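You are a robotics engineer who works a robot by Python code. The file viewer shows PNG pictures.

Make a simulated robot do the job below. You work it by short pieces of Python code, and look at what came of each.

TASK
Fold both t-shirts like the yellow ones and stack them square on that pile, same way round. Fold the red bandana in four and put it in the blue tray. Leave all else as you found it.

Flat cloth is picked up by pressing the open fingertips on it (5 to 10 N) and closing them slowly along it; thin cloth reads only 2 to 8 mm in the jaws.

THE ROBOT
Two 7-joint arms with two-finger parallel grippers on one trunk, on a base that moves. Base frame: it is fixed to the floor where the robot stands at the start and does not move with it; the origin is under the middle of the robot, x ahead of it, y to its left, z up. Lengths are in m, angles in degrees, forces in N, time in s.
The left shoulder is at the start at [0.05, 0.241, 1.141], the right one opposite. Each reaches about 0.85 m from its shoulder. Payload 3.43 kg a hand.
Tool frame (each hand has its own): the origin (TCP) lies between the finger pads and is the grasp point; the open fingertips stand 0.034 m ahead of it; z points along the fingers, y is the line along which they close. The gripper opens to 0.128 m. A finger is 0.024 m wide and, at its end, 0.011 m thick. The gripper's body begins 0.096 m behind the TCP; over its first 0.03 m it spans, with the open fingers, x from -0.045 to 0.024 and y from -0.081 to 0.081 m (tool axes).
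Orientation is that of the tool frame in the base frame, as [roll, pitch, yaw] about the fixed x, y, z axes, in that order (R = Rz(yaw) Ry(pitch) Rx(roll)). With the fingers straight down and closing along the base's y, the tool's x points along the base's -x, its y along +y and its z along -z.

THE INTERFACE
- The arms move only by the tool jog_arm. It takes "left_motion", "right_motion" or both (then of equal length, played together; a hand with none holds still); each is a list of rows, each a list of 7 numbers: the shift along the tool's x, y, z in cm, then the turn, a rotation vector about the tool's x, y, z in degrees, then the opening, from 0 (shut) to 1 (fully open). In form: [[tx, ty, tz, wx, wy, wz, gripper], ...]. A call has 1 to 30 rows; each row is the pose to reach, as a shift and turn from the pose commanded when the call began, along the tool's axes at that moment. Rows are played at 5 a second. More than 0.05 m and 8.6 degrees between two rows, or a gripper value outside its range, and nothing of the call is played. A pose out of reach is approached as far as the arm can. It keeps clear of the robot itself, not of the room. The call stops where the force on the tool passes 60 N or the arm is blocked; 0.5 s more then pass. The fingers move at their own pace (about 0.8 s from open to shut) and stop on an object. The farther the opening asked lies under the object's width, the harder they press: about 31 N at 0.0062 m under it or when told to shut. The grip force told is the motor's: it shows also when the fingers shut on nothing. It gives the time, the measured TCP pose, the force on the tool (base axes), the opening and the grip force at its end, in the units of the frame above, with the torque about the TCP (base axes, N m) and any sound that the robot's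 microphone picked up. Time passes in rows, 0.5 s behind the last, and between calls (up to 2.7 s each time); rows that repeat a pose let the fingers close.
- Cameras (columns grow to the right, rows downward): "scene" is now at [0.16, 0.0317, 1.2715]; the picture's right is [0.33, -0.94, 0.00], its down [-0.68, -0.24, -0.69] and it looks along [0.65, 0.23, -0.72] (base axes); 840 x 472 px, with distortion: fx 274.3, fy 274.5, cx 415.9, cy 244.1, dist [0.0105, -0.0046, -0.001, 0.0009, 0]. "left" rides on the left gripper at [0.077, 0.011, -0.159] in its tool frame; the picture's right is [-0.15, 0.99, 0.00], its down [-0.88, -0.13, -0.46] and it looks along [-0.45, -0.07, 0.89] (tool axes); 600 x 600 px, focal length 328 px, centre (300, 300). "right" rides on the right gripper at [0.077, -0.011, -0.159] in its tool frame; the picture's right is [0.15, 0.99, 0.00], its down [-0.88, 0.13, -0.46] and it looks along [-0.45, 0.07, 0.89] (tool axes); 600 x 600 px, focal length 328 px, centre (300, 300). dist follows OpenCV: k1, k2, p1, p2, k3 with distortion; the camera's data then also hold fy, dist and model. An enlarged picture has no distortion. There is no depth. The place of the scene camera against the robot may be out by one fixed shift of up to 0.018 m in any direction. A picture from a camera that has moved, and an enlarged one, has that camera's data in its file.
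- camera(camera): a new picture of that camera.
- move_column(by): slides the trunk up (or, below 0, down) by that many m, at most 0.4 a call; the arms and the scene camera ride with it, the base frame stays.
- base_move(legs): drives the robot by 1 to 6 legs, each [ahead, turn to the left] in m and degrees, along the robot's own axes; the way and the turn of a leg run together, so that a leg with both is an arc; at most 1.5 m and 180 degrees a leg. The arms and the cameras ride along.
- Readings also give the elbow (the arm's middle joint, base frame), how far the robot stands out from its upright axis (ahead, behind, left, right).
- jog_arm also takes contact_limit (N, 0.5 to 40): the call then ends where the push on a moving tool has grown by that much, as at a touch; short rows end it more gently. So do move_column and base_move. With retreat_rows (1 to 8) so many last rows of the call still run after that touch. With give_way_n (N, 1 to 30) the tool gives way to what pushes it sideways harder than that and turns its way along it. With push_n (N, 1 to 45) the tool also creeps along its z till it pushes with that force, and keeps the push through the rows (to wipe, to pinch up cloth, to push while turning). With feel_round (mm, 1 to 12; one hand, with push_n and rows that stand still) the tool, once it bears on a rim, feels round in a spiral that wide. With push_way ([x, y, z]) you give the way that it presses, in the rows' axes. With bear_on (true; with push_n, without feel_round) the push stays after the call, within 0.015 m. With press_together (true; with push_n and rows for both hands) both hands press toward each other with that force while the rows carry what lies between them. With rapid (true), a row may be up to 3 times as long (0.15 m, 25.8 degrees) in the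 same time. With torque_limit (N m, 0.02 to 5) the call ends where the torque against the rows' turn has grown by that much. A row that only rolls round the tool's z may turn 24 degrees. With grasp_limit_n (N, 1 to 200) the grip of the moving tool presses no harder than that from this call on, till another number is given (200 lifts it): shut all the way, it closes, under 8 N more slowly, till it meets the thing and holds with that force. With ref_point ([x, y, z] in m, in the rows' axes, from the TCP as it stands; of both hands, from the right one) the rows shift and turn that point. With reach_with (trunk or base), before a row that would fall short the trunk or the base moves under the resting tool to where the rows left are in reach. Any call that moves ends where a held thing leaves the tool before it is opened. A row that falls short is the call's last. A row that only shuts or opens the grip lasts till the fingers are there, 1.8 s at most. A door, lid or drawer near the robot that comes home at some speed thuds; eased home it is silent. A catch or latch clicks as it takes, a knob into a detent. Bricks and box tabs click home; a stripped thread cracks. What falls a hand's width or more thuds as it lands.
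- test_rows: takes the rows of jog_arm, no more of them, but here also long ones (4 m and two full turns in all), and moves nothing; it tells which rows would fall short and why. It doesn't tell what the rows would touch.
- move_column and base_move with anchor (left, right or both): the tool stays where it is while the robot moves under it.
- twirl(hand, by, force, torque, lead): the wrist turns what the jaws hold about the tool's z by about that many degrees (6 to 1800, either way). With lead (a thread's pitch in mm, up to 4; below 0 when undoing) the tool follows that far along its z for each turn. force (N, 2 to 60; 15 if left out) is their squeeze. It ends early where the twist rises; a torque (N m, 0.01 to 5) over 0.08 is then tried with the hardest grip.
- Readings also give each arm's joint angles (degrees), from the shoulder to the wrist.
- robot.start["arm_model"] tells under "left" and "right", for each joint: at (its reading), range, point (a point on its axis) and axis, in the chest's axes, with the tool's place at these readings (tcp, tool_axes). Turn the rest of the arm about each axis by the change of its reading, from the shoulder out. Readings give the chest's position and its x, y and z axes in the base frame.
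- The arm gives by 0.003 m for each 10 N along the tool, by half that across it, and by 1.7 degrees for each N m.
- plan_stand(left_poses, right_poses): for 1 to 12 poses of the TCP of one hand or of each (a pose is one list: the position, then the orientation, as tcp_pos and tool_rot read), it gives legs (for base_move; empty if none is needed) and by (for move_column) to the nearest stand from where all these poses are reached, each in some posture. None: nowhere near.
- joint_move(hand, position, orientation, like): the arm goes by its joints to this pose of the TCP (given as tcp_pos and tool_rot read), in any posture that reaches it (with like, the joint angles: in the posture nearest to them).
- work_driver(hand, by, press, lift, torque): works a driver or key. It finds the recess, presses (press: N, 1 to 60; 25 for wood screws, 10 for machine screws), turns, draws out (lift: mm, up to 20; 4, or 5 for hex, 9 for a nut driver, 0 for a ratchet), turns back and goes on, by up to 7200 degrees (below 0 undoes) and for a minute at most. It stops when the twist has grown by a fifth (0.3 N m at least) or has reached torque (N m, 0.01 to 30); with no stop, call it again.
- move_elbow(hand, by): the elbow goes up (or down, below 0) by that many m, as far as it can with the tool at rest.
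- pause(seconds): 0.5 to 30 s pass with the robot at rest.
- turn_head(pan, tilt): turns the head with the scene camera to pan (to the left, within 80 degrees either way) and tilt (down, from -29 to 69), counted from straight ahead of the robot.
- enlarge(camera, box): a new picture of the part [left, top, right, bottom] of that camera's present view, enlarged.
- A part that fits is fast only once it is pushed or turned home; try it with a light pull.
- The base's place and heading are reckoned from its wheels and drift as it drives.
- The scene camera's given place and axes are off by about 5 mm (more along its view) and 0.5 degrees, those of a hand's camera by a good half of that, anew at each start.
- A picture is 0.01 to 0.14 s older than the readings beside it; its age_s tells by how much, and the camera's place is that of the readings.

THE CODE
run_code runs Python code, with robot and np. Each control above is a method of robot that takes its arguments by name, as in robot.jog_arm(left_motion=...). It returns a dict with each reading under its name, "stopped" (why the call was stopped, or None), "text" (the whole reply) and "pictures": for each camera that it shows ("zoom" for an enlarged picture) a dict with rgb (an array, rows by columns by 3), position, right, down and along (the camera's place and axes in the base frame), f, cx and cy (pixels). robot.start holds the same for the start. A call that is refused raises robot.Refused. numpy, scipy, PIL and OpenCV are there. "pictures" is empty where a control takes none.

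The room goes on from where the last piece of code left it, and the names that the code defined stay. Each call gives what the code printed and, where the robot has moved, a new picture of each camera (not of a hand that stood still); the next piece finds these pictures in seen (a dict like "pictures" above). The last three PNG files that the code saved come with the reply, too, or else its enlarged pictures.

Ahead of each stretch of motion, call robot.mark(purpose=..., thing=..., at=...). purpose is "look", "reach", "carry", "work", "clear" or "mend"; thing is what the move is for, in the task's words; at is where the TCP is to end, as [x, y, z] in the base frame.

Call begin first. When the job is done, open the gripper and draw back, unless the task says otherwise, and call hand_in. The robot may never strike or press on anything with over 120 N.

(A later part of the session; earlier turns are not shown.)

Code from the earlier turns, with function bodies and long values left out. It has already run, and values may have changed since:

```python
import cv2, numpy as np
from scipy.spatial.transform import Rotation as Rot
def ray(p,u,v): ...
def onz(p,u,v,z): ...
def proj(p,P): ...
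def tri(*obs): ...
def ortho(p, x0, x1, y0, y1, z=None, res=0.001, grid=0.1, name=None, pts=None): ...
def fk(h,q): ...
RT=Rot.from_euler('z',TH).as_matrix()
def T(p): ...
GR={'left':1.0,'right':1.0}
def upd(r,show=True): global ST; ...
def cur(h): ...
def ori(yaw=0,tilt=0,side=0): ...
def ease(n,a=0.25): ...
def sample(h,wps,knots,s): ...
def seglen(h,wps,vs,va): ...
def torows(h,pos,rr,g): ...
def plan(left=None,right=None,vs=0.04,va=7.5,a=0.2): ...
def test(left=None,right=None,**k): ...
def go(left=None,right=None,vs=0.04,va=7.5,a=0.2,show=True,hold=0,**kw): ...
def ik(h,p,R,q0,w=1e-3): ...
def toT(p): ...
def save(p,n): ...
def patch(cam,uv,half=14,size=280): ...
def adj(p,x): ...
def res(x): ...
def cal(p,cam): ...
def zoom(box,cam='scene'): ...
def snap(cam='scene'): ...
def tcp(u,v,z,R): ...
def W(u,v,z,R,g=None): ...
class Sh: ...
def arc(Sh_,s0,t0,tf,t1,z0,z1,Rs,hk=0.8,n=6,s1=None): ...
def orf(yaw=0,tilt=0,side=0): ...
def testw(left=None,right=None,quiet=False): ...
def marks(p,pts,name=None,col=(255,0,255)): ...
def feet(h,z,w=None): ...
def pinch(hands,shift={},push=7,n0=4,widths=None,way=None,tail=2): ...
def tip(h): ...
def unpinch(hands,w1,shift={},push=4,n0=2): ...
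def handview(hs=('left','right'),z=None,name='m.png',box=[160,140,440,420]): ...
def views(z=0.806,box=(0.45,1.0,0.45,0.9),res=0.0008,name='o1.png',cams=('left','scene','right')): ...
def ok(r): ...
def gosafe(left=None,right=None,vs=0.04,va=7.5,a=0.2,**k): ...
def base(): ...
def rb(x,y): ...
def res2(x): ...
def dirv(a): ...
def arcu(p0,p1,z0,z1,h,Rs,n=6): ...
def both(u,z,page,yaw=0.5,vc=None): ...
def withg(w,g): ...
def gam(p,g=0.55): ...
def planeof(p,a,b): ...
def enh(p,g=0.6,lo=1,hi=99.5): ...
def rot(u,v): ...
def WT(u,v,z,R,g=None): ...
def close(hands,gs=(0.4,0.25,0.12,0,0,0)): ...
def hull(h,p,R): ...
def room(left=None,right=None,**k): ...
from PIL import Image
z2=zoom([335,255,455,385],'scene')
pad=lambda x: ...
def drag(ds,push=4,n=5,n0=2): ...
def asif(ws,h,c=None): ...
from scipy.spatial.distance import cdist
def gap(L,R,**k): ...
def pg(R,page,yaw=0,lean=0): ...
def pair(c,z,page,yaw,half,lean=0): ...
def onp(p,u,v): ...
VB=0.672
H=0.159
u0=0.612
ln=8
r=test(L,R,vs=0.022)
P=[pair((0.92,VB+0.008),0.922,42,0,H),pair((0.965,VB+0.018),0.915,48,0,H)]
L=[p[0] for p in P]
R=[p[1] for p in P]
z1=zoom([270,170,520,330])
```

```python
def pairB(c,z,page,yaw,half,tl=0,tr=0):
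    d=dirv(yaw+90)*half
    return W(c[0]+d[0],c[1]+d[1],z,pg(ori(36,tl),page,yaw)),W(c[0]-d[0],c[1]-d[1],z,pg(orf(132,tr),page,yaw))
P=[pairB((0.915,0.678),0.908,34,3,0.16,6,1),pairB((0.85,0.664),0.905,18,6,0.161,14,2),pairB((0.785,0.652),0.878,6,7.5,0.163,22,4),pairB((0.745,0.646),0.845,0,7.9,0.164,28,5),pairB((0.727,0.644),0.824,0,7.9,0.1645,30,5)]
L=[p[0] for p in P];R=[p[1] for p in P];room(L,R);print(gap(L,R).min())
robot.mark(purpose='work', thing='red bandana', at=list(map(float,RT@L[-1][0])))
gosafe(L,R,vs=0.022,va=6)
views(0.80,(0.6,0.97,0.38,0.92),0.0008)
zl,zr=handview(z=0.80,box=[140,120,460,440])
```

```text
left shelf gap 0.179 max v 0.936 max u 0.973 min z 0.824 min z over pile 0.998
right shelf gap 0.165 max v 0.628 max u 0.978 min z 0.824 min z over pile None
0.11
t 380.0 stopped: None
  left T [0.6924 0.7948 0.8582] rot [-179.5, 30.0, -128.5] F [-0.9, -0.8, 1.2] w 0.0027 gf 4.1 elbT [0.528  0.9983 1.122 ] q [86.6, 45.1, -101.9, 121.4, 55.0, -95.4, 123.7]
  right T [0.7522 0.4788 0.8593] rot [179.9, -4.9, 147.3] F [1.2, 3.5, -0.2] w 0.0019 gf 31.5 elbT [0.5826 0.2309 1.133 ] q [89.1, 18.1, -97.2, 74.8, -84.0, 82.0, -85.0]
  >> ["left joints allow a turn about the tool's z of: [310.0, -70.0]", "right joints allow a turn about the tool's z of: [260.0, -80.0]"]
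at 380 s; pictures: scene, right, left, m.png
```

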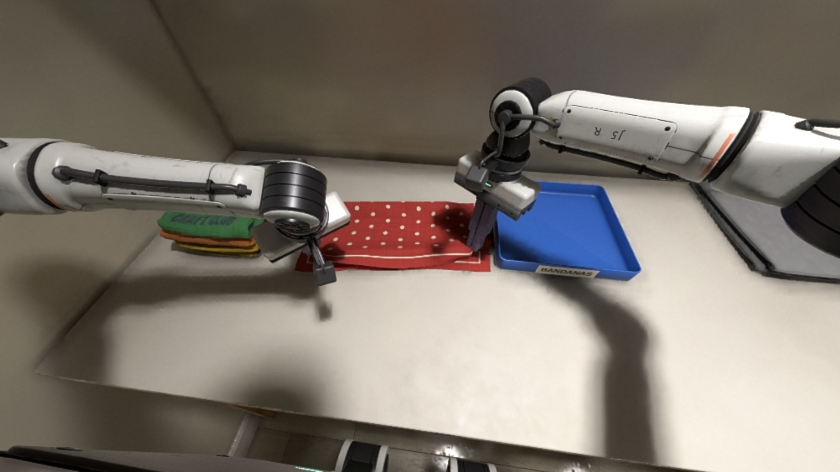

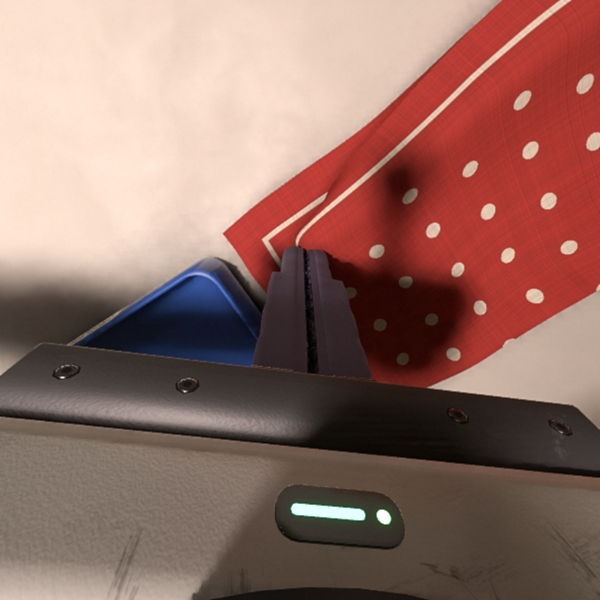

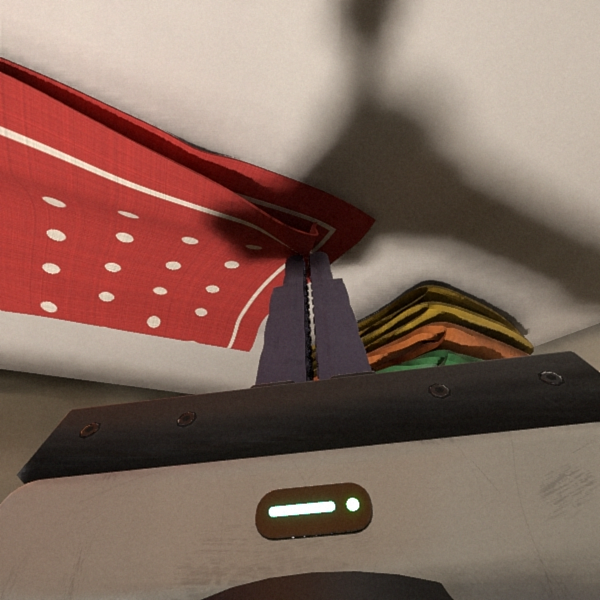

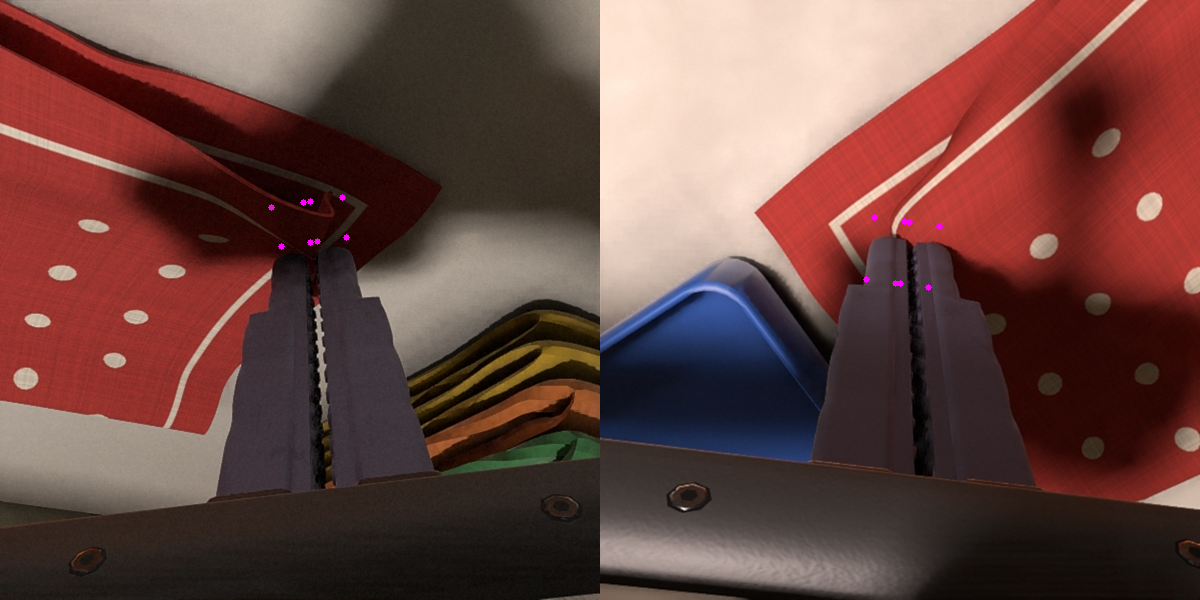

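```python
cL=onz(zl,441,188,0.799)[:2];cR=onz(zr,755-600,212,0.799)[:2];print(cL,cR,np.linalg.norm(cL-cR))
print('white',onz(zl,367,204,0.799),onz(zr,830-600,224,0.799),'fold L',onz(zl,205,434,0.80))
print(tip('left'),tip('right'))
views(0.80,(0.6,0.97,0.38,0.92),0.0008)
```

```text
[0.6674 0.8355] [0.709  0.4431] 0.39461968798670605
white [0.6873 0.8187 0.799 ] [0.7271 0.4638 0.799 ] fold L [0.8824 0.8618 0.8   ]
[0.7049 0.8065 0.8228] [0.75   0.4807 0.8244]
at 380 s; pictures: none, as the robot has not moved
```

```python
RL=cur('left')[1];RR=cur('right')[1]
gosafe([W(0.705,0.8125,0.804,RL)],[W(0.738,0.484,0.804,RR)],vs=0.012,show=False)
dL=dirv(-46);dR=dirv(50)
unpinch(['left','right'],{'left':0.036,'right':0.040},{'left':dL,'right':dR},push=3.5,n0=2)
pL=tip('left');pR=tip('right')
robot.mark(purpose='clear', thing='red bandana', at=list(map(float,RT@np.array([0.69,0.72,0.92]))))
gosafe([W(pL[0]-0.003,pL[1]+0.003,0.835,RL),W(0.66,0.74,0.90,ori(10,28),0.25)],[W(pR[0]-0.003,pR[1]-0.002,0.835,RR),W(0.76,0.46,0.91,orf(100,15),0.25)],vs=0.03)
views(0.80,(0.6,0.97,0.38,0.92),0.0008)
z1=zoom([270,170,520,300]);save(z1,'z1.png')
```

```text
t 383.6 stopped: None
  left T [0.6827 0.8132 0.8385] rot [-179.8, 30.1, -128.7] F [-1.0, 0.8, 1.8] w 0.0325 gf 0.0 elbT [0.5155 1.011  1.1171] q [85.0, 48.3, -104.8, 122.9, 51.4, -92.8, 123.9]
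  right T [0.7292 0.4697 0.8376] rot [179.9, -4.5, 147.2] F [-0.1, -0.9, 5.5] w 0.0395 gf 0.0 elbT [0.5762 0.2126 1.125 ] q [87.3, 21.7, -98.7, 82.0, -86.6, 79.2, -81.1]
  >> ["left joints allow a turn about the tool's z of: [310.0, -70.0]", "right joints allow a turn about the tool's z of: [250.0, -90.0]"]
t 385.7 stopped: None
  left T [0.6433 0.7371 0.935 ] rot [-179.8, 28.2, -162.7] F [0.2, 1.4, 0.3] w 0.0325 gf 0.1 elbT [0.5103 1.0177 1.166 ] q [95.5, 50.0, -96.9, 138.7, 62.5, -90.4, 100.3]
  right T [0.7622 0.4513 0.9433] rot [-179.4, -15.2, 107.6] F [-0.9, 1.2, -0.5] w 0.0314 gf 0.0 elbT [0.5627 0.179  1.162 ] q [93.0, 28.5, -90.3, 78.2, -75.4, 82.7, -52.2]
  >> ["left joints allow a turn about the tool's z of: [290.0, -80.0]", "right joints allow a turn about the tool's z of: [230.0, -120.0]"]
at 386 s; pictures: scene, right, left, z1.png
```

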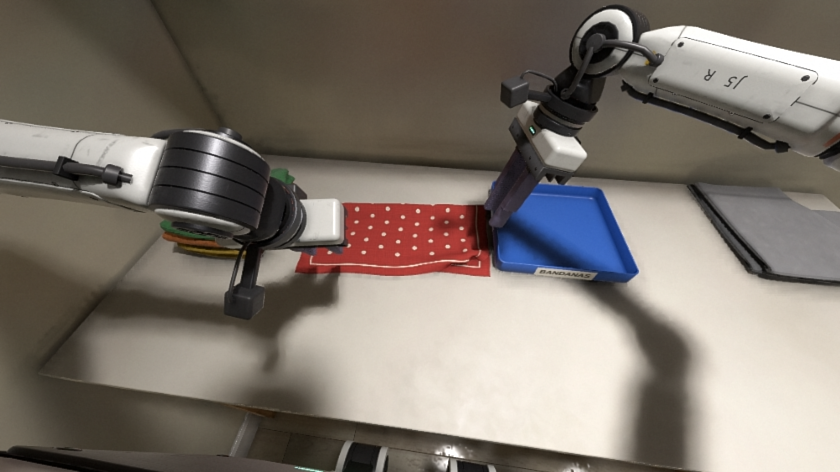

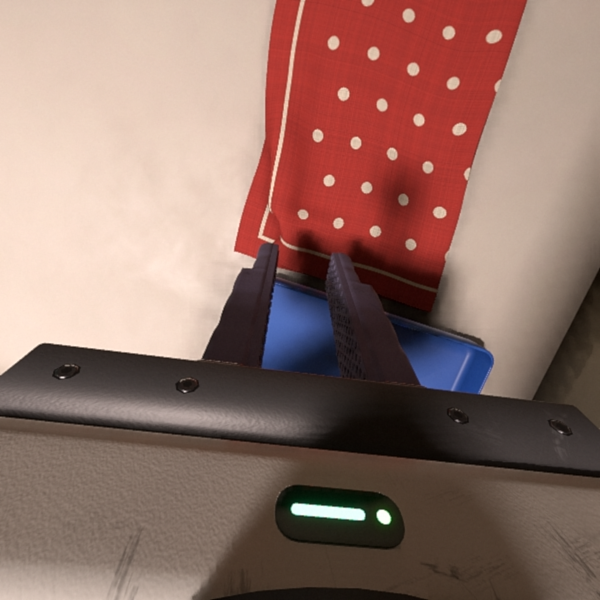

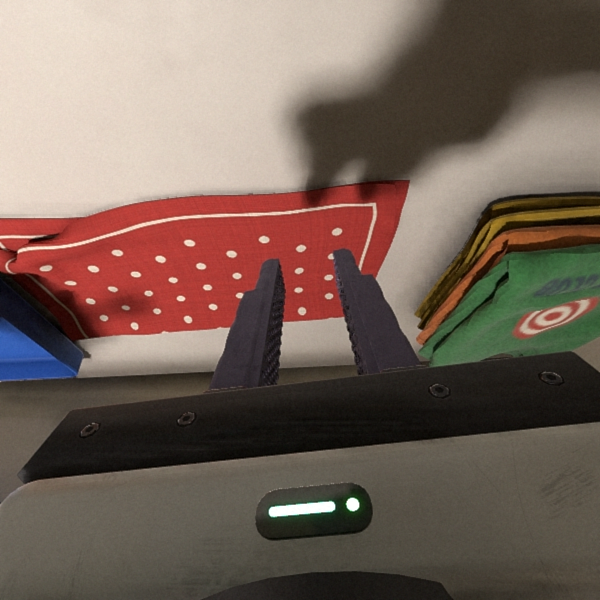

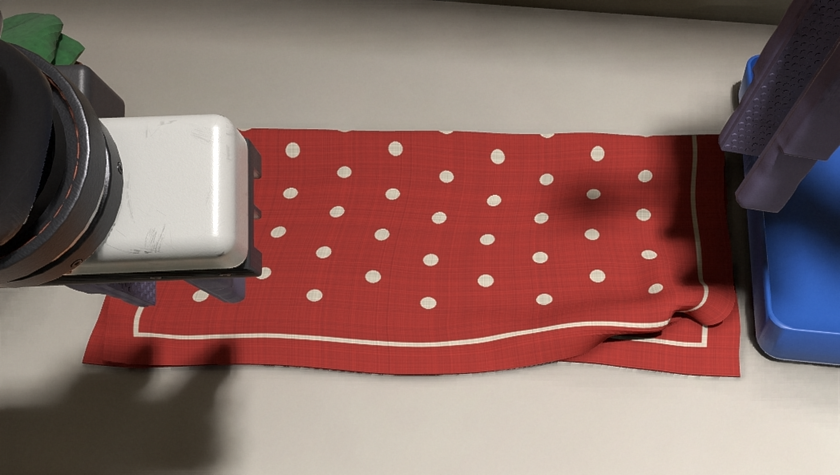

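```python
print(tip('left'),tip('right'),GR,base())
zs=zoom([430,235,520,290]);zr=zoom([215,170,325,280],'right');zl=zoom([0,190,110,300],'left')
Image.fromarray(np.hstack([pad(gam(zs,0.7)),gam(zr,0.7),gam(zl,0.7)])).save('z1.png')
z2=zoom([270,160,660,300])
ortho(z2,0.62,1.02,0.10,0.92,z=0.80,res=0.0007,grid=0.05,name='o1.png');
```

```text
[0.6591 0.7397 0.8994] [0.7602 0.46   0.9073] {'left': 0.25, 'right': 0.25} (array([0.2394, 0.559 ]), -1.1000000000000005)
Traceback (most recent call last):
  File "code167", line 3, in <module>
    Image.fromarray(np.hstack([pad(gam(zs,0.7)),gam(zr,0.7),gam(zl,0.7)])).save('z1.png')
                               ~~~^^^^^^^^^^^^^
  File "code96", line 5, in <lambda>
    pad=lambda x:np.pad(x,((0,H-x.shape[0]),(0,0),(0,0)))
                 ~~~~~~^^^^^^^^^^^^^^^^^^^^^^^^^^^^^^^^^^
TypeError: `pad_width` must be of integral type.
at 386 s; pictures: 771_zoom.png, 772_zoom.png, 773_zoom.png
```

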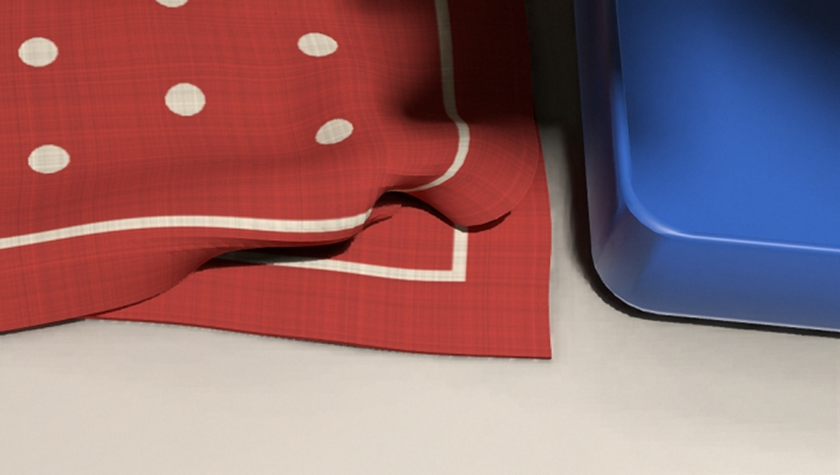

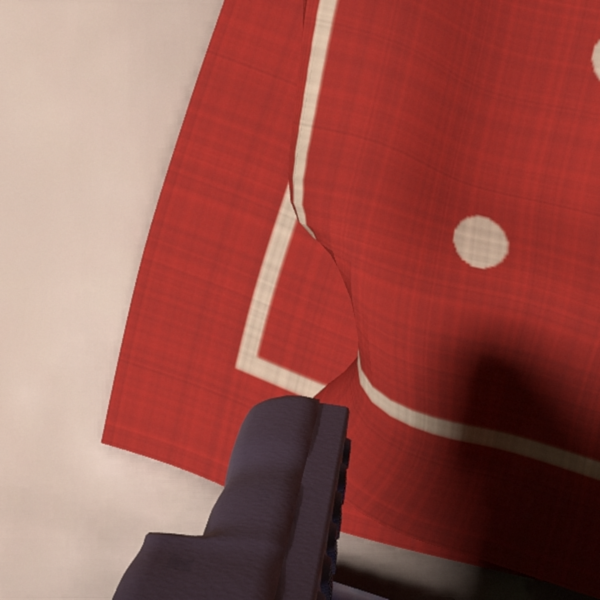

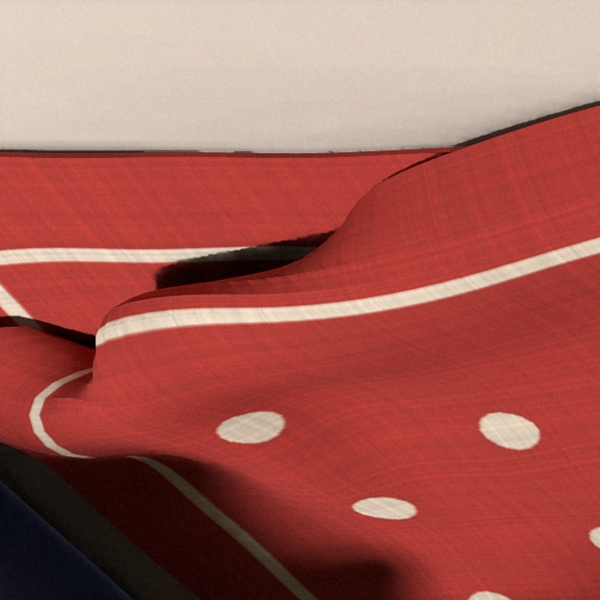

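```python
pad=lambda x,h=600:np.pad(x,((0,h-x.shape[0]),(0,0),(0,0)))
print('notch',tri((zs,398,191),(zr,358,352),(zl,95,370)))
print('left lobe white',tri((zs,366,218),(zr,303,222),(zl,100,328)))
print('right lobe white',tri((zs,466,140),(zr,410,422),(zl,36,415)))
print('dot',tri((zs,334,131),(zr,481,241),(zl,250,427)))
print('lower corner',tri((zs,551,358),(zr,102,442)),'white',tri((zs,465,280),(zr,236,368)))
z2=zoom([270,160,660,300])
ortho(z2,0.62,1.02,0.10,0.92,z=0.80,res=0.0007,grid=0.05,name='o1.png');
```

```text
notch (array([0.7399, 0.475 , 0.8086]), [0.0030346964624119893, 0.0027107476842338873, 0.001724885769689414])
left lobe white (array([0.7248, 0.488 , 0.8152]), [0.0016544334516323388, 0.0013338246528680918, 0.0004601294907020096])
right lobe white (array([0.7506, 0.4626, 0.8133]), [0.0010135005177711596, 0.001859914260616943, 0.001971398475765094])
dot (array([0.753 , 0.4948, 0.8122]), [0.0016291909940918485, 0.0012230369422913535, 0.0007280789094500644])
lower corner (array([0.7013, 0.442 , 0.798 ]), [0.0010731271283016947, 0.0010731271283016526]) white (array([0.72  , 0.4617, 0.7998]), [0.001090907667763127, 0.0010909076677630125])
at 386 s; pictures: o1.png
```

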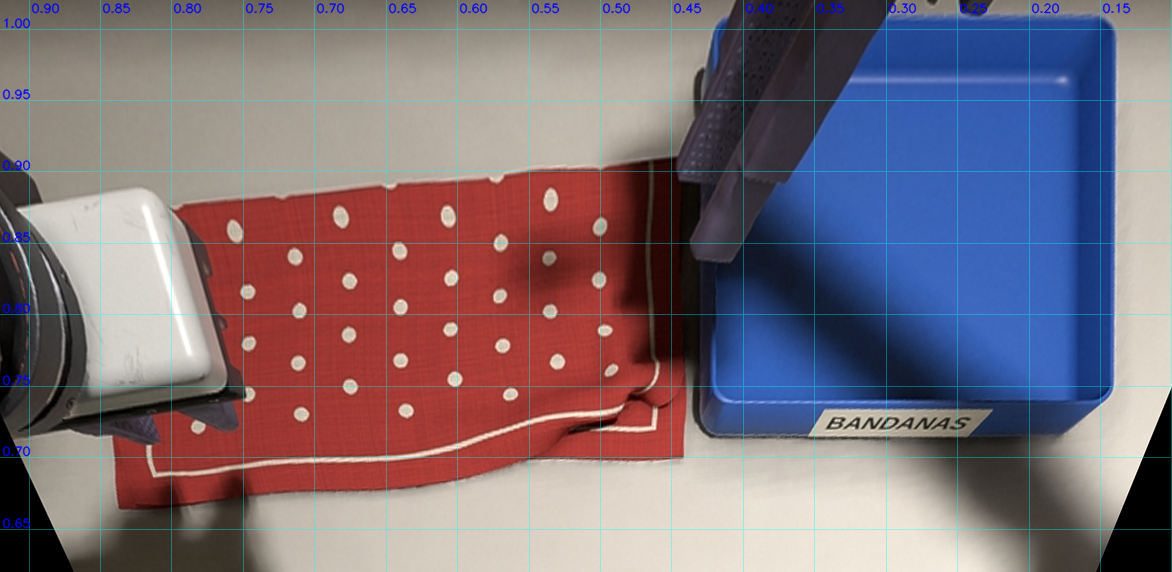

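```python
cR=np.array([0.702,0.442]);dg=dirv(45);w0=0.030;gB=w0/0.128
RR0=orf(135,0);pr=cR+0.054*dg
R=[W(*(pr+[0.004,-0.004]),0.86,orf(125,5),gB),W(*pr,0.83,RR0,gB),W(*pr,0.8065,RR0,gB)]
L=[W(0.64,0.74,0.91,ori(0,26),0.25),W(0.62,0.745,0.92,ori(-10,24),0.25),W(0.61,0.75,0.925,ori(-15,22),0.25)]
robot.mark(purpose='mend', thing='red bandana', at=list(map(float,RT@R[-1][0])))
gosafe(None,R,vs=0.02)
zr=zoom([215,175,385,345],'right');zs=zoom([430,225,520,290])
Image.fromarray(np.hstack([gam(zr,0.7),pad(gam(zs,0.7))])).save('m.png')
```

```text
t 387.9 stopped: None
  left T [0.6434 0.7372 0.9349] rot [-179.8, 28.2, -162.7] F [-0.6, 1.4, 0.3] w 0.0325 gf 0.1 elbT [0.5103 1.0177 1.166 ] q [95.5, 50.1, -96.9, 138.6, 62.5, -90.3, 100.3]
  right T [0.74   0.4802 0.8403] rot [-180.0, -0.1, 142.1] F [0.2, -1.7, -0.6] w 0.0302 gf 0.1 elbT [0.5815 0.23   1.131 ] q [87.4, 18.3, -99.3, 80.6, -90.7, 79.6, -73.3]
  >> ["right joints allow a turn about the tool's z of: [240.0, -90.0]"]
at 388 s; pictures: scene, right, m.png
```

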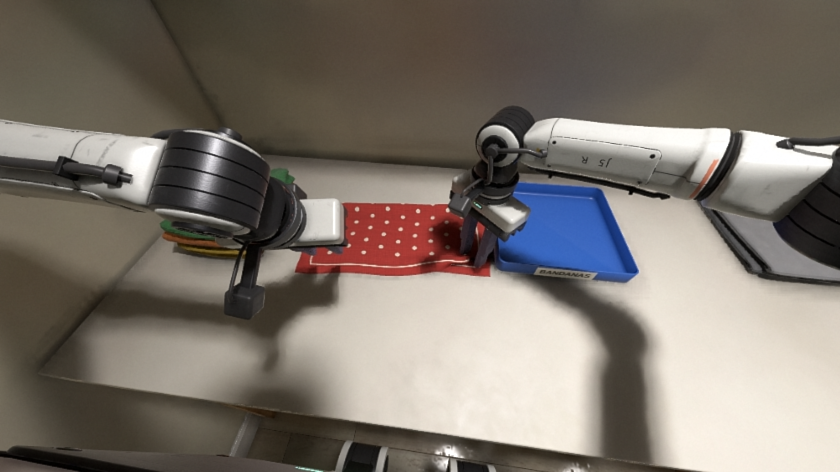

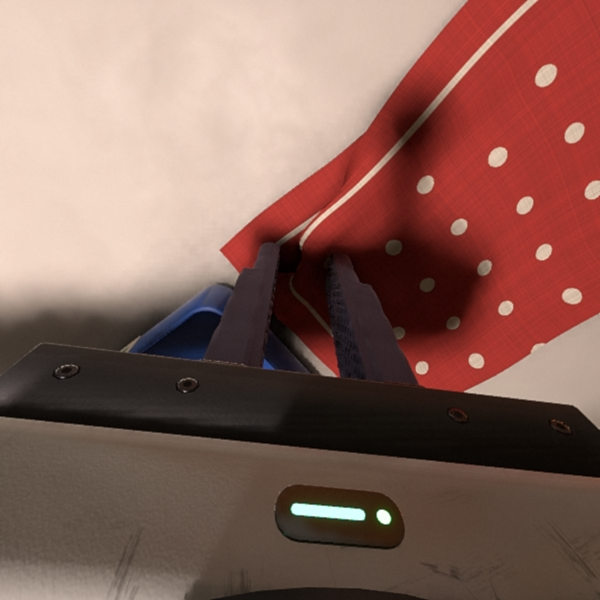

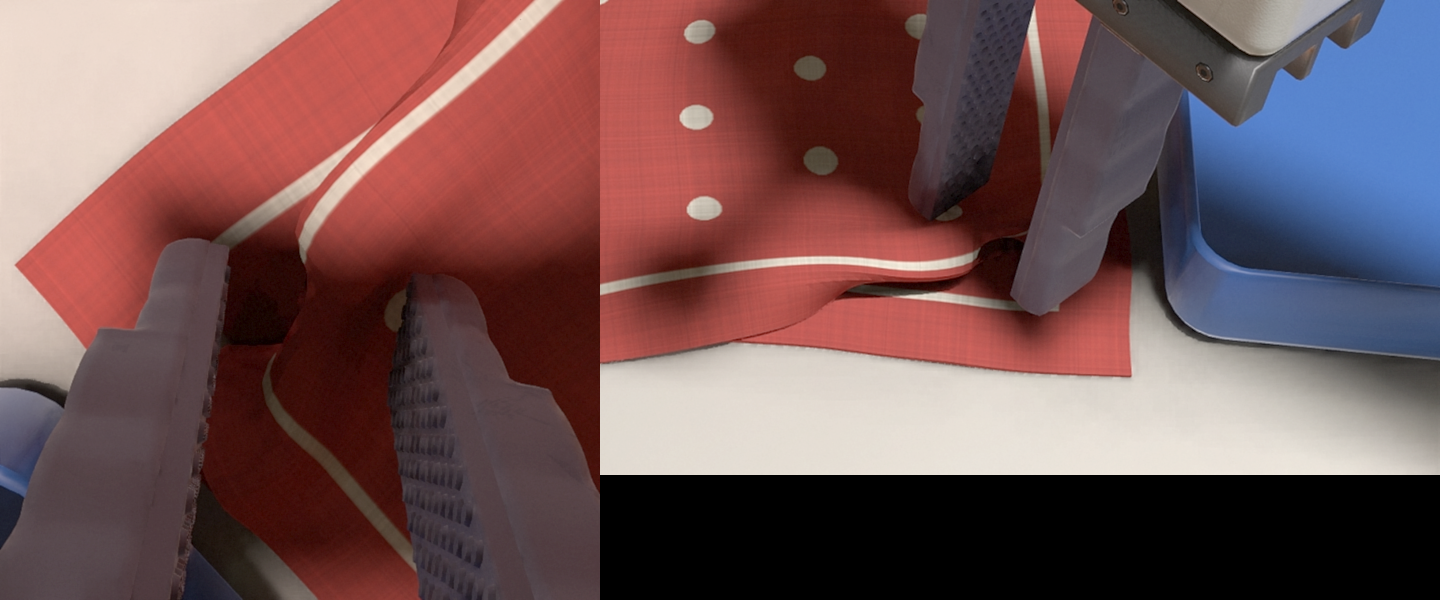

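```python
gosafe(None,[W(*pr,0.805,RR0,gB)],vs=0.01,show=False)
close(['right'],gs=(0.19,0.14,0.09,0,0,0))
RRo=Rot.from_rotvec(np.radians(28)*np.r_[dirv(135),0]).as_matrix()@RR0;print(RRo[:,2])
gosafe(None,[W(*(pr+0.004*dg),0.825,RR0),W(*(pr+0.006*dg),0.85,RRo)],vs=0.012,va=5)
zr=zoom([215,175,385,345],'right');zs=zoom([430,215,520,290]);zl=zoom([0,190,110,300],'left')
Image.fromarray(np.hstack([gam(zr,0.7),pad(gam(zs,0.7))])).save('m.png');save(zl,'z1.png')
```

```text
t 395.2 stopped: None
  left T [0.6432 0.7372 0.935 ] rot [-179.8, 28.2, -162.6] F [-0.1, 1.7, 0.7] w 0.0325 gf 0.1 elbT [0.5103 1.0177 1.166 ] q [95.5, 50.1, -96.9, 138.6, 62.5, -90.3, 100.3]
  right T [0.7405 0.4803 0.8396] rot [-180.0, -0.1, 142.6] F [0.6, 0.6, 2.2] w 0.0032 gf 13.3 elbT [0.5816 0.231  1.13  ] q [87.3, 18.2, -99.3, 80.4, -90.7, 79.5, -73.9]
  >> ['left_mean force: [-0.33, 1.74, 0.55]', 'right_mean force: [0.32, 0.89, 1.5]', "right joints allow a turn about the tool's z of: [240.0, -90.0]"]
[-0.332  -0.332  -0.8829]
t 397.2 stopped: None
  left T [0.6434 0.7371 0.935 ] rot [-179.8, 28.2, -162.7] F [-0.5, 1.5, 0.4] w 0.0325 gf 0.0 elbT [0.5103 1.0177 1.166 ] q [95.5, 50.0, -96.9, 138.6, 62.5, -90.4, 100.4]
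  right T [0.7548 0.4953 0.88  ] rot [-152.7, 0.2, 142.1] F [-1.7, -1.4, -0.5] w 0.003 gf 12.8 elbT [0.5755 0.4173 1.125 ] q [86.6, -16.8, -104.3, 19.6, -83.4, 109.3, -100.2]
  >> ["right joints allow a turn about the tool's z of: [270.0, -70.0]"]
at 397 s; pictures: scene, right, m.png, z1.png
```

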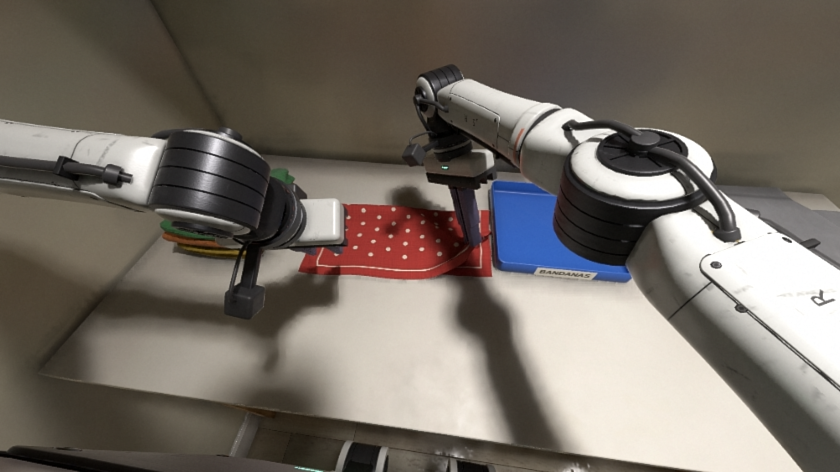

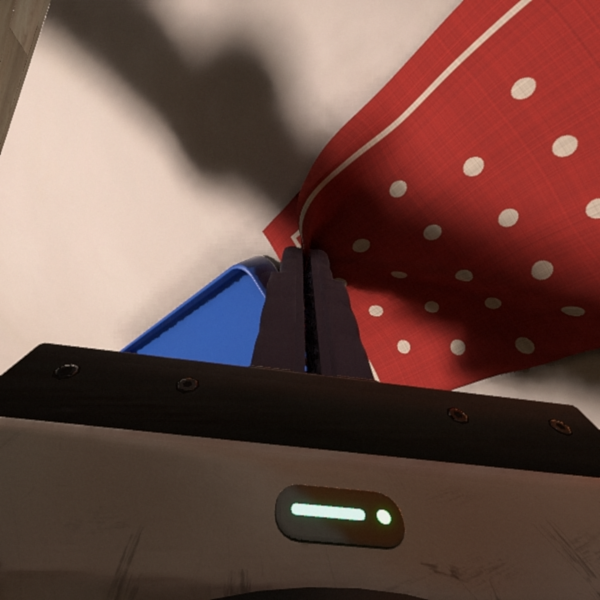

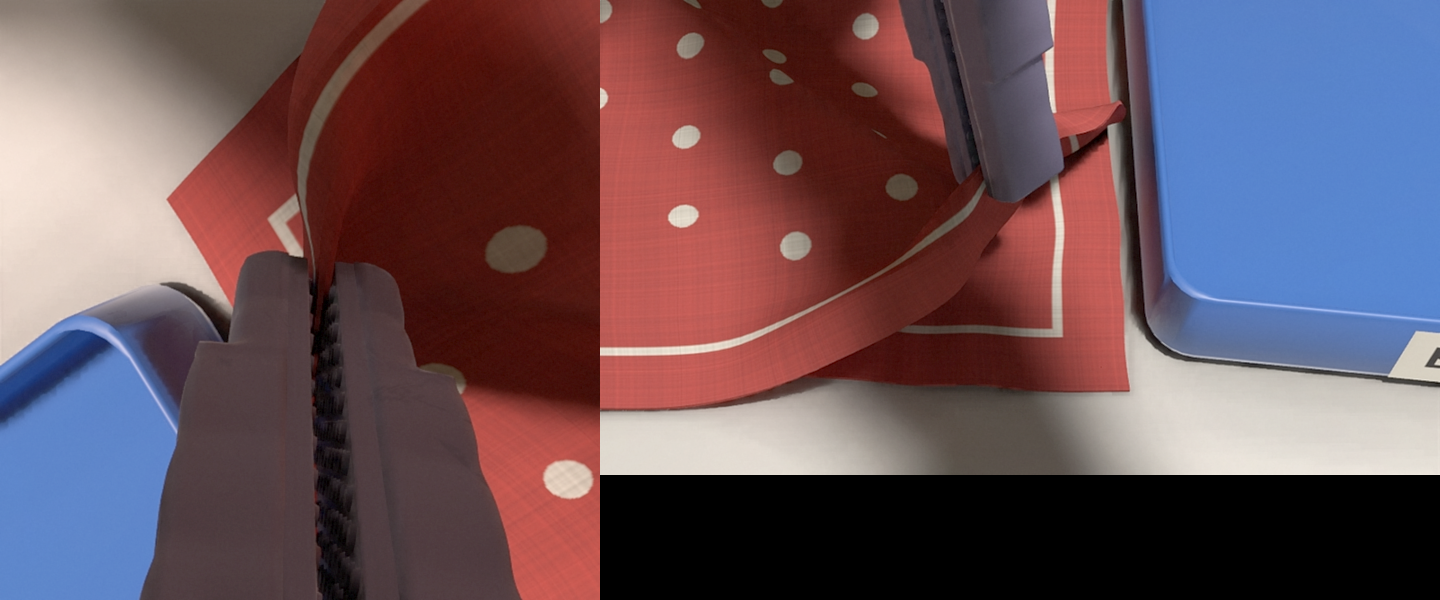

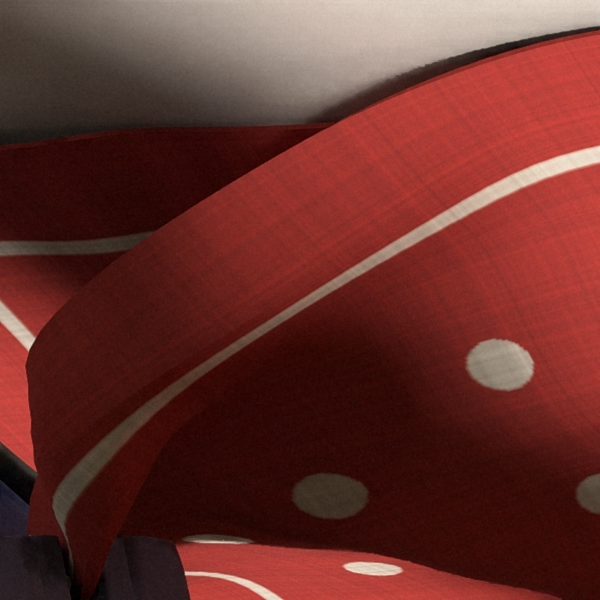

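```python
cR=onz(zr,166,200,0.799)[:2];print(cR,onz(zs,528,390,0.799),tip('right'))
def out(a): return Rot.from_rotvec(np.radians(a)*np.r_[dirv(135),0]).as_matrix()@RR0
R=[W(*(cR+0.050*dg),0.842,out(26)),W(*(cR+0.050*dg),0.831,out(22)),W(*(cR+0.064*dg),0.820,out(16)),W(*(cR+0.080*dg),0.811,out(8))]
gosafe(None,R,vs=0.009,va=4)
zr=zoom([215,175,385,345],'right');zs=zoom([420,215,520,295])
Image.fromarray(np.hstack([gam(zr,0.7),pad(gam(zs,0.7))])).save('m.png')
```

```text
[0.7019 0.4374] [0.7006 0.4373 0.799 ] [0.7438 0.4843 0.8497]
t 399.2 stopped: None
  left T [0.6433 0.7372 0.9349] rot [-179.8, 28.2, -162.6] F [0.0, 1.6, 0.2] w 0.0325 gf 0.1 elbT [0.5103 1.0177 1.166 ] q [95.5, 50.1, -96.9, 138.6, 62.5, -90.3, 100.3]
  right T [0.7622 0.4969 0.8446] rot [-172.1, 0.0, 142.6] F [-0.7, -0.9, -1.3] w 0.0032 gf 12.8 elbT [0.5929 0.2951 1.13  ] q [87.4, 6.2, -99.8, 60.7, -86.2, 87.8, -82.0]
  >> ["right joints allow a turn about the tool's z of: [250.0, -90.0]"]
at 399 s; pictures: scene, right, m.png
```

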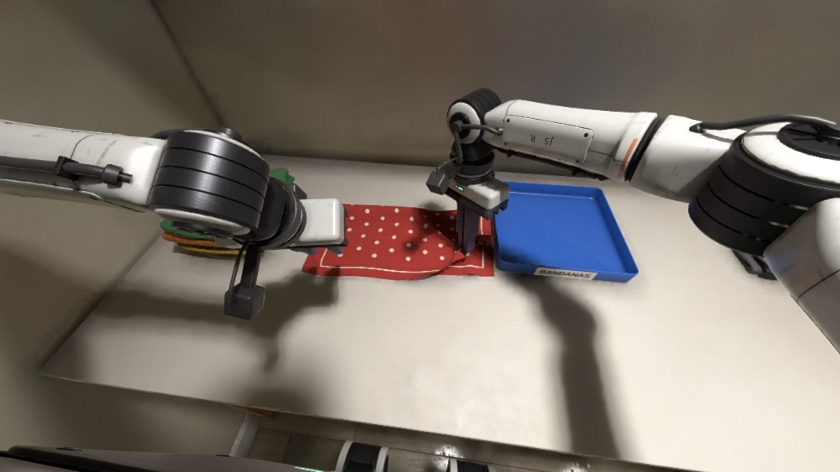

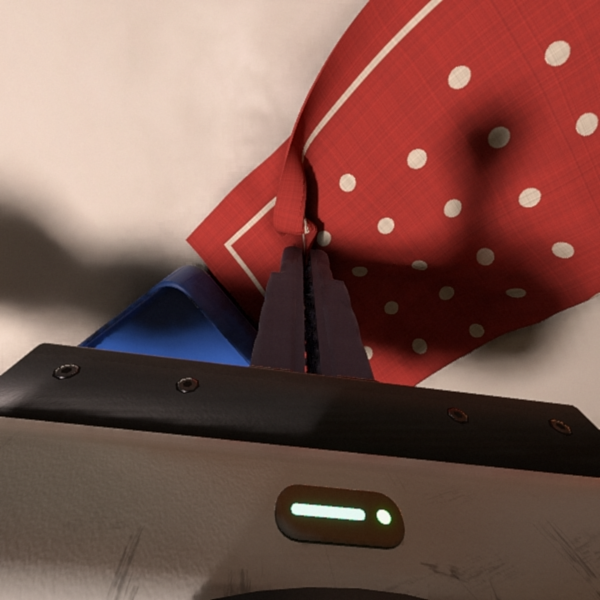

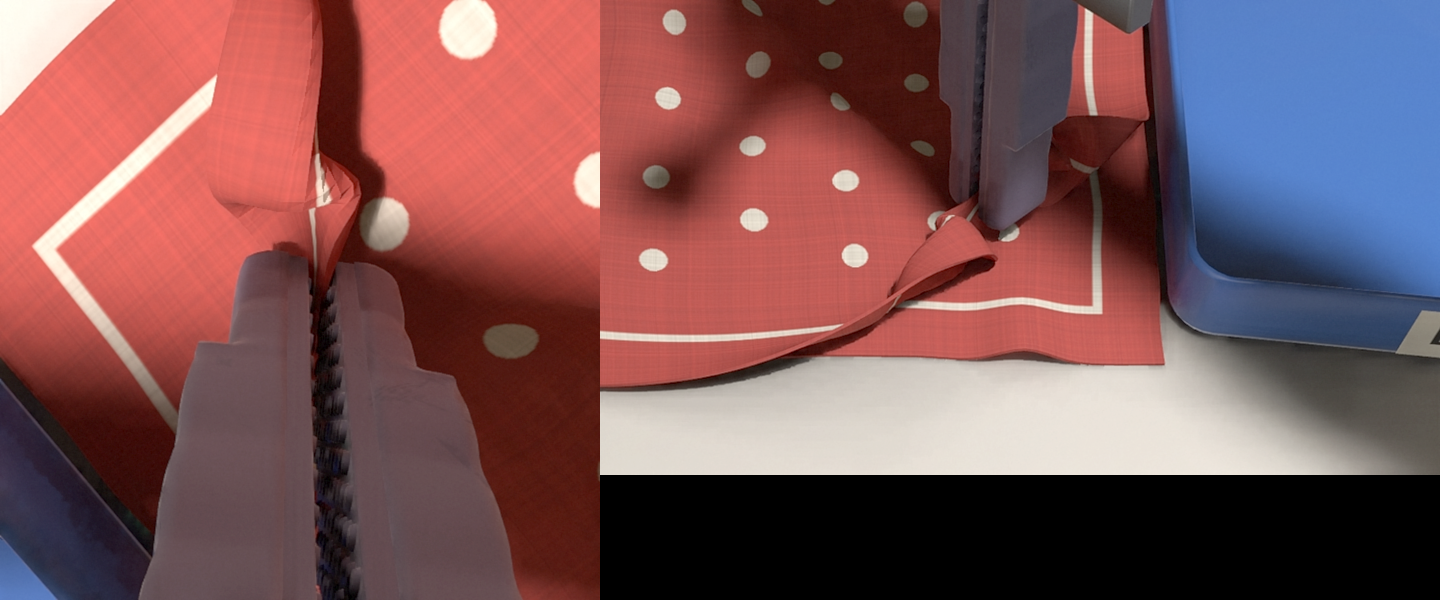

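```python
Rrel=[W(*(cR+0.068*dg),0.835,out(12)),W(*(cR+0.048*dg),0.845,out(16)),W(*(cR+0.040*dg),0.832,out(16))]
Ropen=[W(*(cR+0.040*dg),0.835,out(14),0.3),W(*(cR+0.045*dg),0.88,orf(120,5),0.3)]
def bothB(c,z,page,yaw,half,tl=-4,tr=28,g=None):
    "hands in a row along the pinched ridge; yaw 0: ridge along v, left hand on the left"
    d=dirv(yaw+90)*half
    return W(c[0]+d[0],c[1]+d[1],z,pg(ori(-90,tl),page,yaw),g),W(c[0]-d[0],c[1]-d[1],z,pg(orf(90,tr),page,yaw),g)
for hd in (-1.1,-12,-22):
  for tl,tr in ((-4,26),(-10,30),(-2,18)):
    A=bothB((0.78,0.635),0.88,0,-88,0.068,tl,tr);B=bothB((0.78,0.635),0.80,0,-88,0.068,tl,tr);C=bothB((0.74,0.60),1.03,15,-70,0.068,tl,tr)
    r=testw(asif([W(0.70,0.72,0.93,ori(-90,10)),A[0],B[0],C[0]],hd),asif([W(0.66,0.50,0.93,orf(60,20)),A[1],B[1],C[1]],hd),quiet=True)
    print(hd,tl,tr,round(cdist(hull('left',*B[0][:2]),hull('right',*B[1][:2])).min(),3),r['text'][:250].replace('\n',' | '))
```

```text
-1.1 -4 26 0.053 left hand would fall short: row 2, 3, 4 (row 2: joint 6, 7 at its end (1 is at the shoulder); short by 0.031 m and 50.0 degrees; another posture of the arm reaches the last pose; with reach_with the robot looks for a place from which the rows are in 
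-1.1 -10 30 0.046 left hand would fall short: row 2, 3, 4 (row 2: joint 6, 7 at its end (1 is at the shoulder); short by 0.03 m and 48.0 degrees; another posture of the arm reaches the last pose; with reach_with the robot looks for a place from which the rows are in r
-1.1 -2 18 0.043 left hand would fall short: row 2, 3, 4 (row 2: joint 6, 7 at its end (1 is at the shoulder); short by 0.031 m and 50.0 degrees; another posture of the arm reaches the last pose; with reach_with the robot looks for a place from which the rows are in 
-12 -4 26 0.053 every row is in reach
-12 -10 30 0.046 every row is in reach
-12 -2 18 0.043 every row is in reach
-22 -4 26 0.053 right hand would fall short: row 2, 3, 4 (row 2: the arm would meet the robot's body; short by 0.024 m and 9.0 degrees; no clear posture reaches the last pose from here; it does with the base -0.1 m ahead and 0.0 to the left; with reach_with the robo
-22 -10 30 0.046 right hand would fall short: row 2, 3, 4 (row 2: the arm would meet the robot's body; short by 0.02 m and 7.0 degrees; the last pose is in reach with the trunk moved by -0.1 m; with reach_with the robot looks for a place from which the rows are in re
-22 -2 18 0.043 right hand would fall short: row 2, 3, 4 (row 2: the arm would meet the robot's body; short by 0.033 m and 13.0 degrees; no clear posture reaches the last pose from here; with reach_with the robot looks for a place from which the rows are in reach)
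at 399 s; pictures: scene
```

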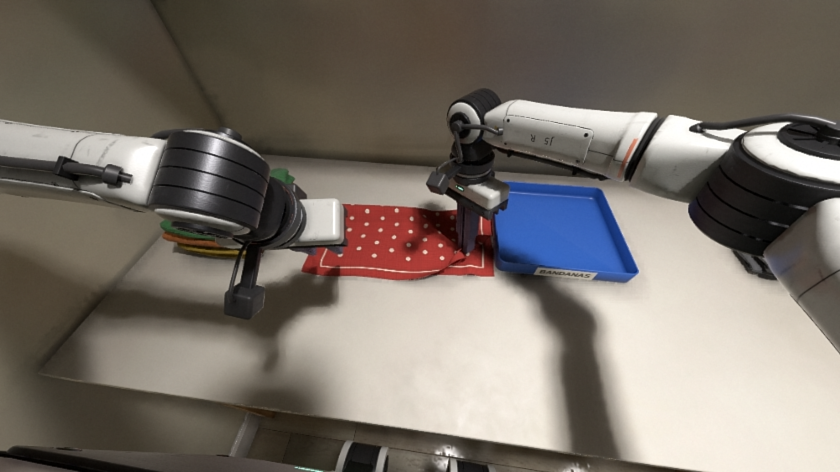

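```python
robot.mark(purpose='clear', thing='red bandana', at=list(map(float,RT@np.array([0.62,0.58,0.93]))))
gosafe(None,Rrel,vs=0.014,va=5,show=False)
gosafe(None,Ropen[:1],vs=0.01,hold=2,show=False)
Lh=asif([W(0.83,0.74,0.91,ori(-165,-2),0.28)],-12)[0];Rh=asif([W(0.66,0.56,0.91,orf(15,22),0.28)],-12)[0]
L=[W(0.68,0.77,0.92,ori(-40,18),0.28),W(0.73,0.81,0.93,ori(-100,6),0.28),withg(Lh,0.28)]
R=[Ropen[1],W(0.68,0.53,0.92,orf(75,14),0.28),withg(Rh,0.28)]
print(Lh[0],Rh[0]);room(L,R);print(gap(L,R).min());r=test(L,R)
z1=zoom([270,170,520,300]);save(z1,'z1.png')
```

```text
[0.7841 0.8479 0.9444] [0.6408 0.634  0.946 ]
left shelf gap 0.139 max v 0.945 max u 0.889 min z 0.900 min z over pile 1.041
right shelf gap 0.147 max v 0.703 max u 0.849 min z 0.830 min z over pile None
0.089
25 rows: every row is in reach
at 402 s; pictures: scene, right, z1.png
```

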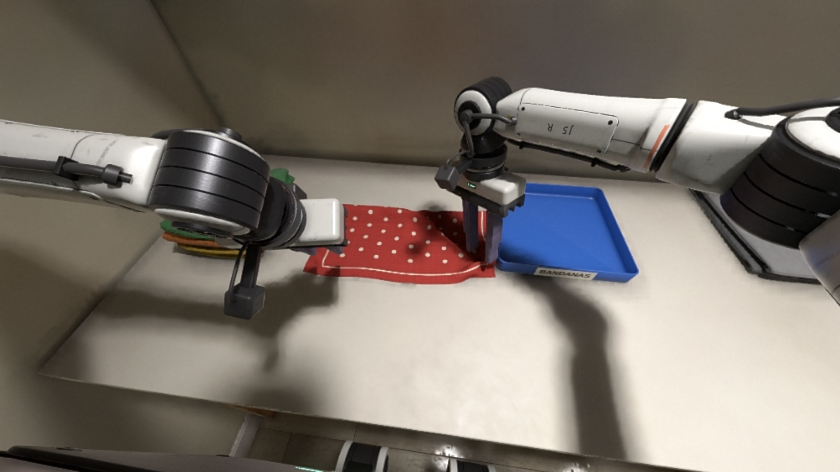

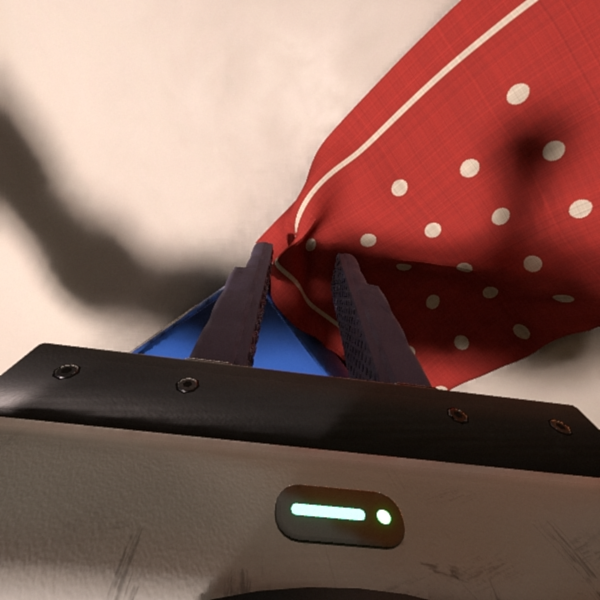

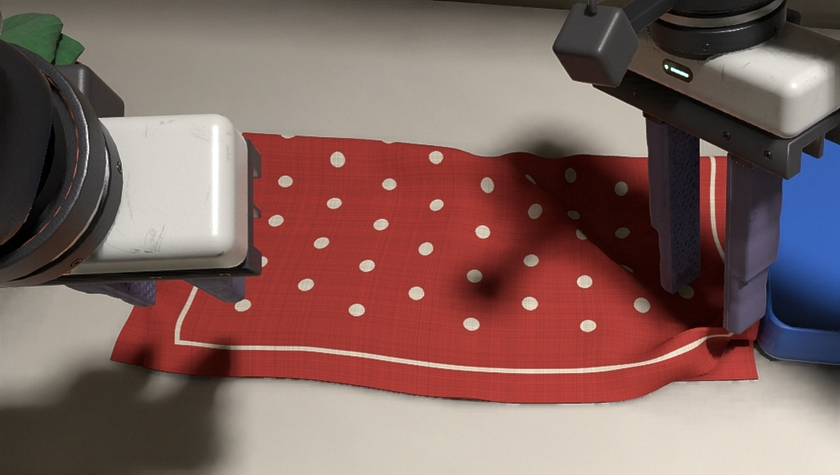

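```python
robot.mark(purpose='reach', thing='red bandana', at=list(map(float,RT@np.array([0.83,0.74,0.945]))))
gosafe(L,R,vs=0.035)
z1=zoom([270,170,520,300]);sr_=snap('right');sl_=snap('left')
b=(0.60,0.95,0.38,0.92)
Image.fromarray(np.vstack([ortho(q,*b,z=0.80,res=0.0006,grid=0.05) for q in (z1,sr_,sl_)])).save('o1.png')
```

```text
t 407.0 stopped: None
  left T [0.7845 0.8477 0.9446] rot [-179.7, -1.9, 33.3] F [2.3, 1.4, 0.8] w 0.0355 gf 0.1 elbT [0.5235 1.0029 1.173 ] q [96.8, 46.4, -94.4, 81.4, 92.7, -90.6, -118.1]
  right T [0.6416 0.6341 0.9456] rot [180.0, -22.0, 33.2] F [-0.1, 1.7, -1.3] w 0.0352 gf 0.0 elbT [0.5874 0.2988 1.207 ] q [101.5, 5.4, -96.9, 106.8, -102.3, 75.6, 77.5]
  >> ["left joints allow a turn about the tool's z of: [50.0, -290.0]", "right joints allow a turn about the tool's z of: [110.0, -250.0]"]
at 407 s; pictures: scene, right, left, o1.png
```

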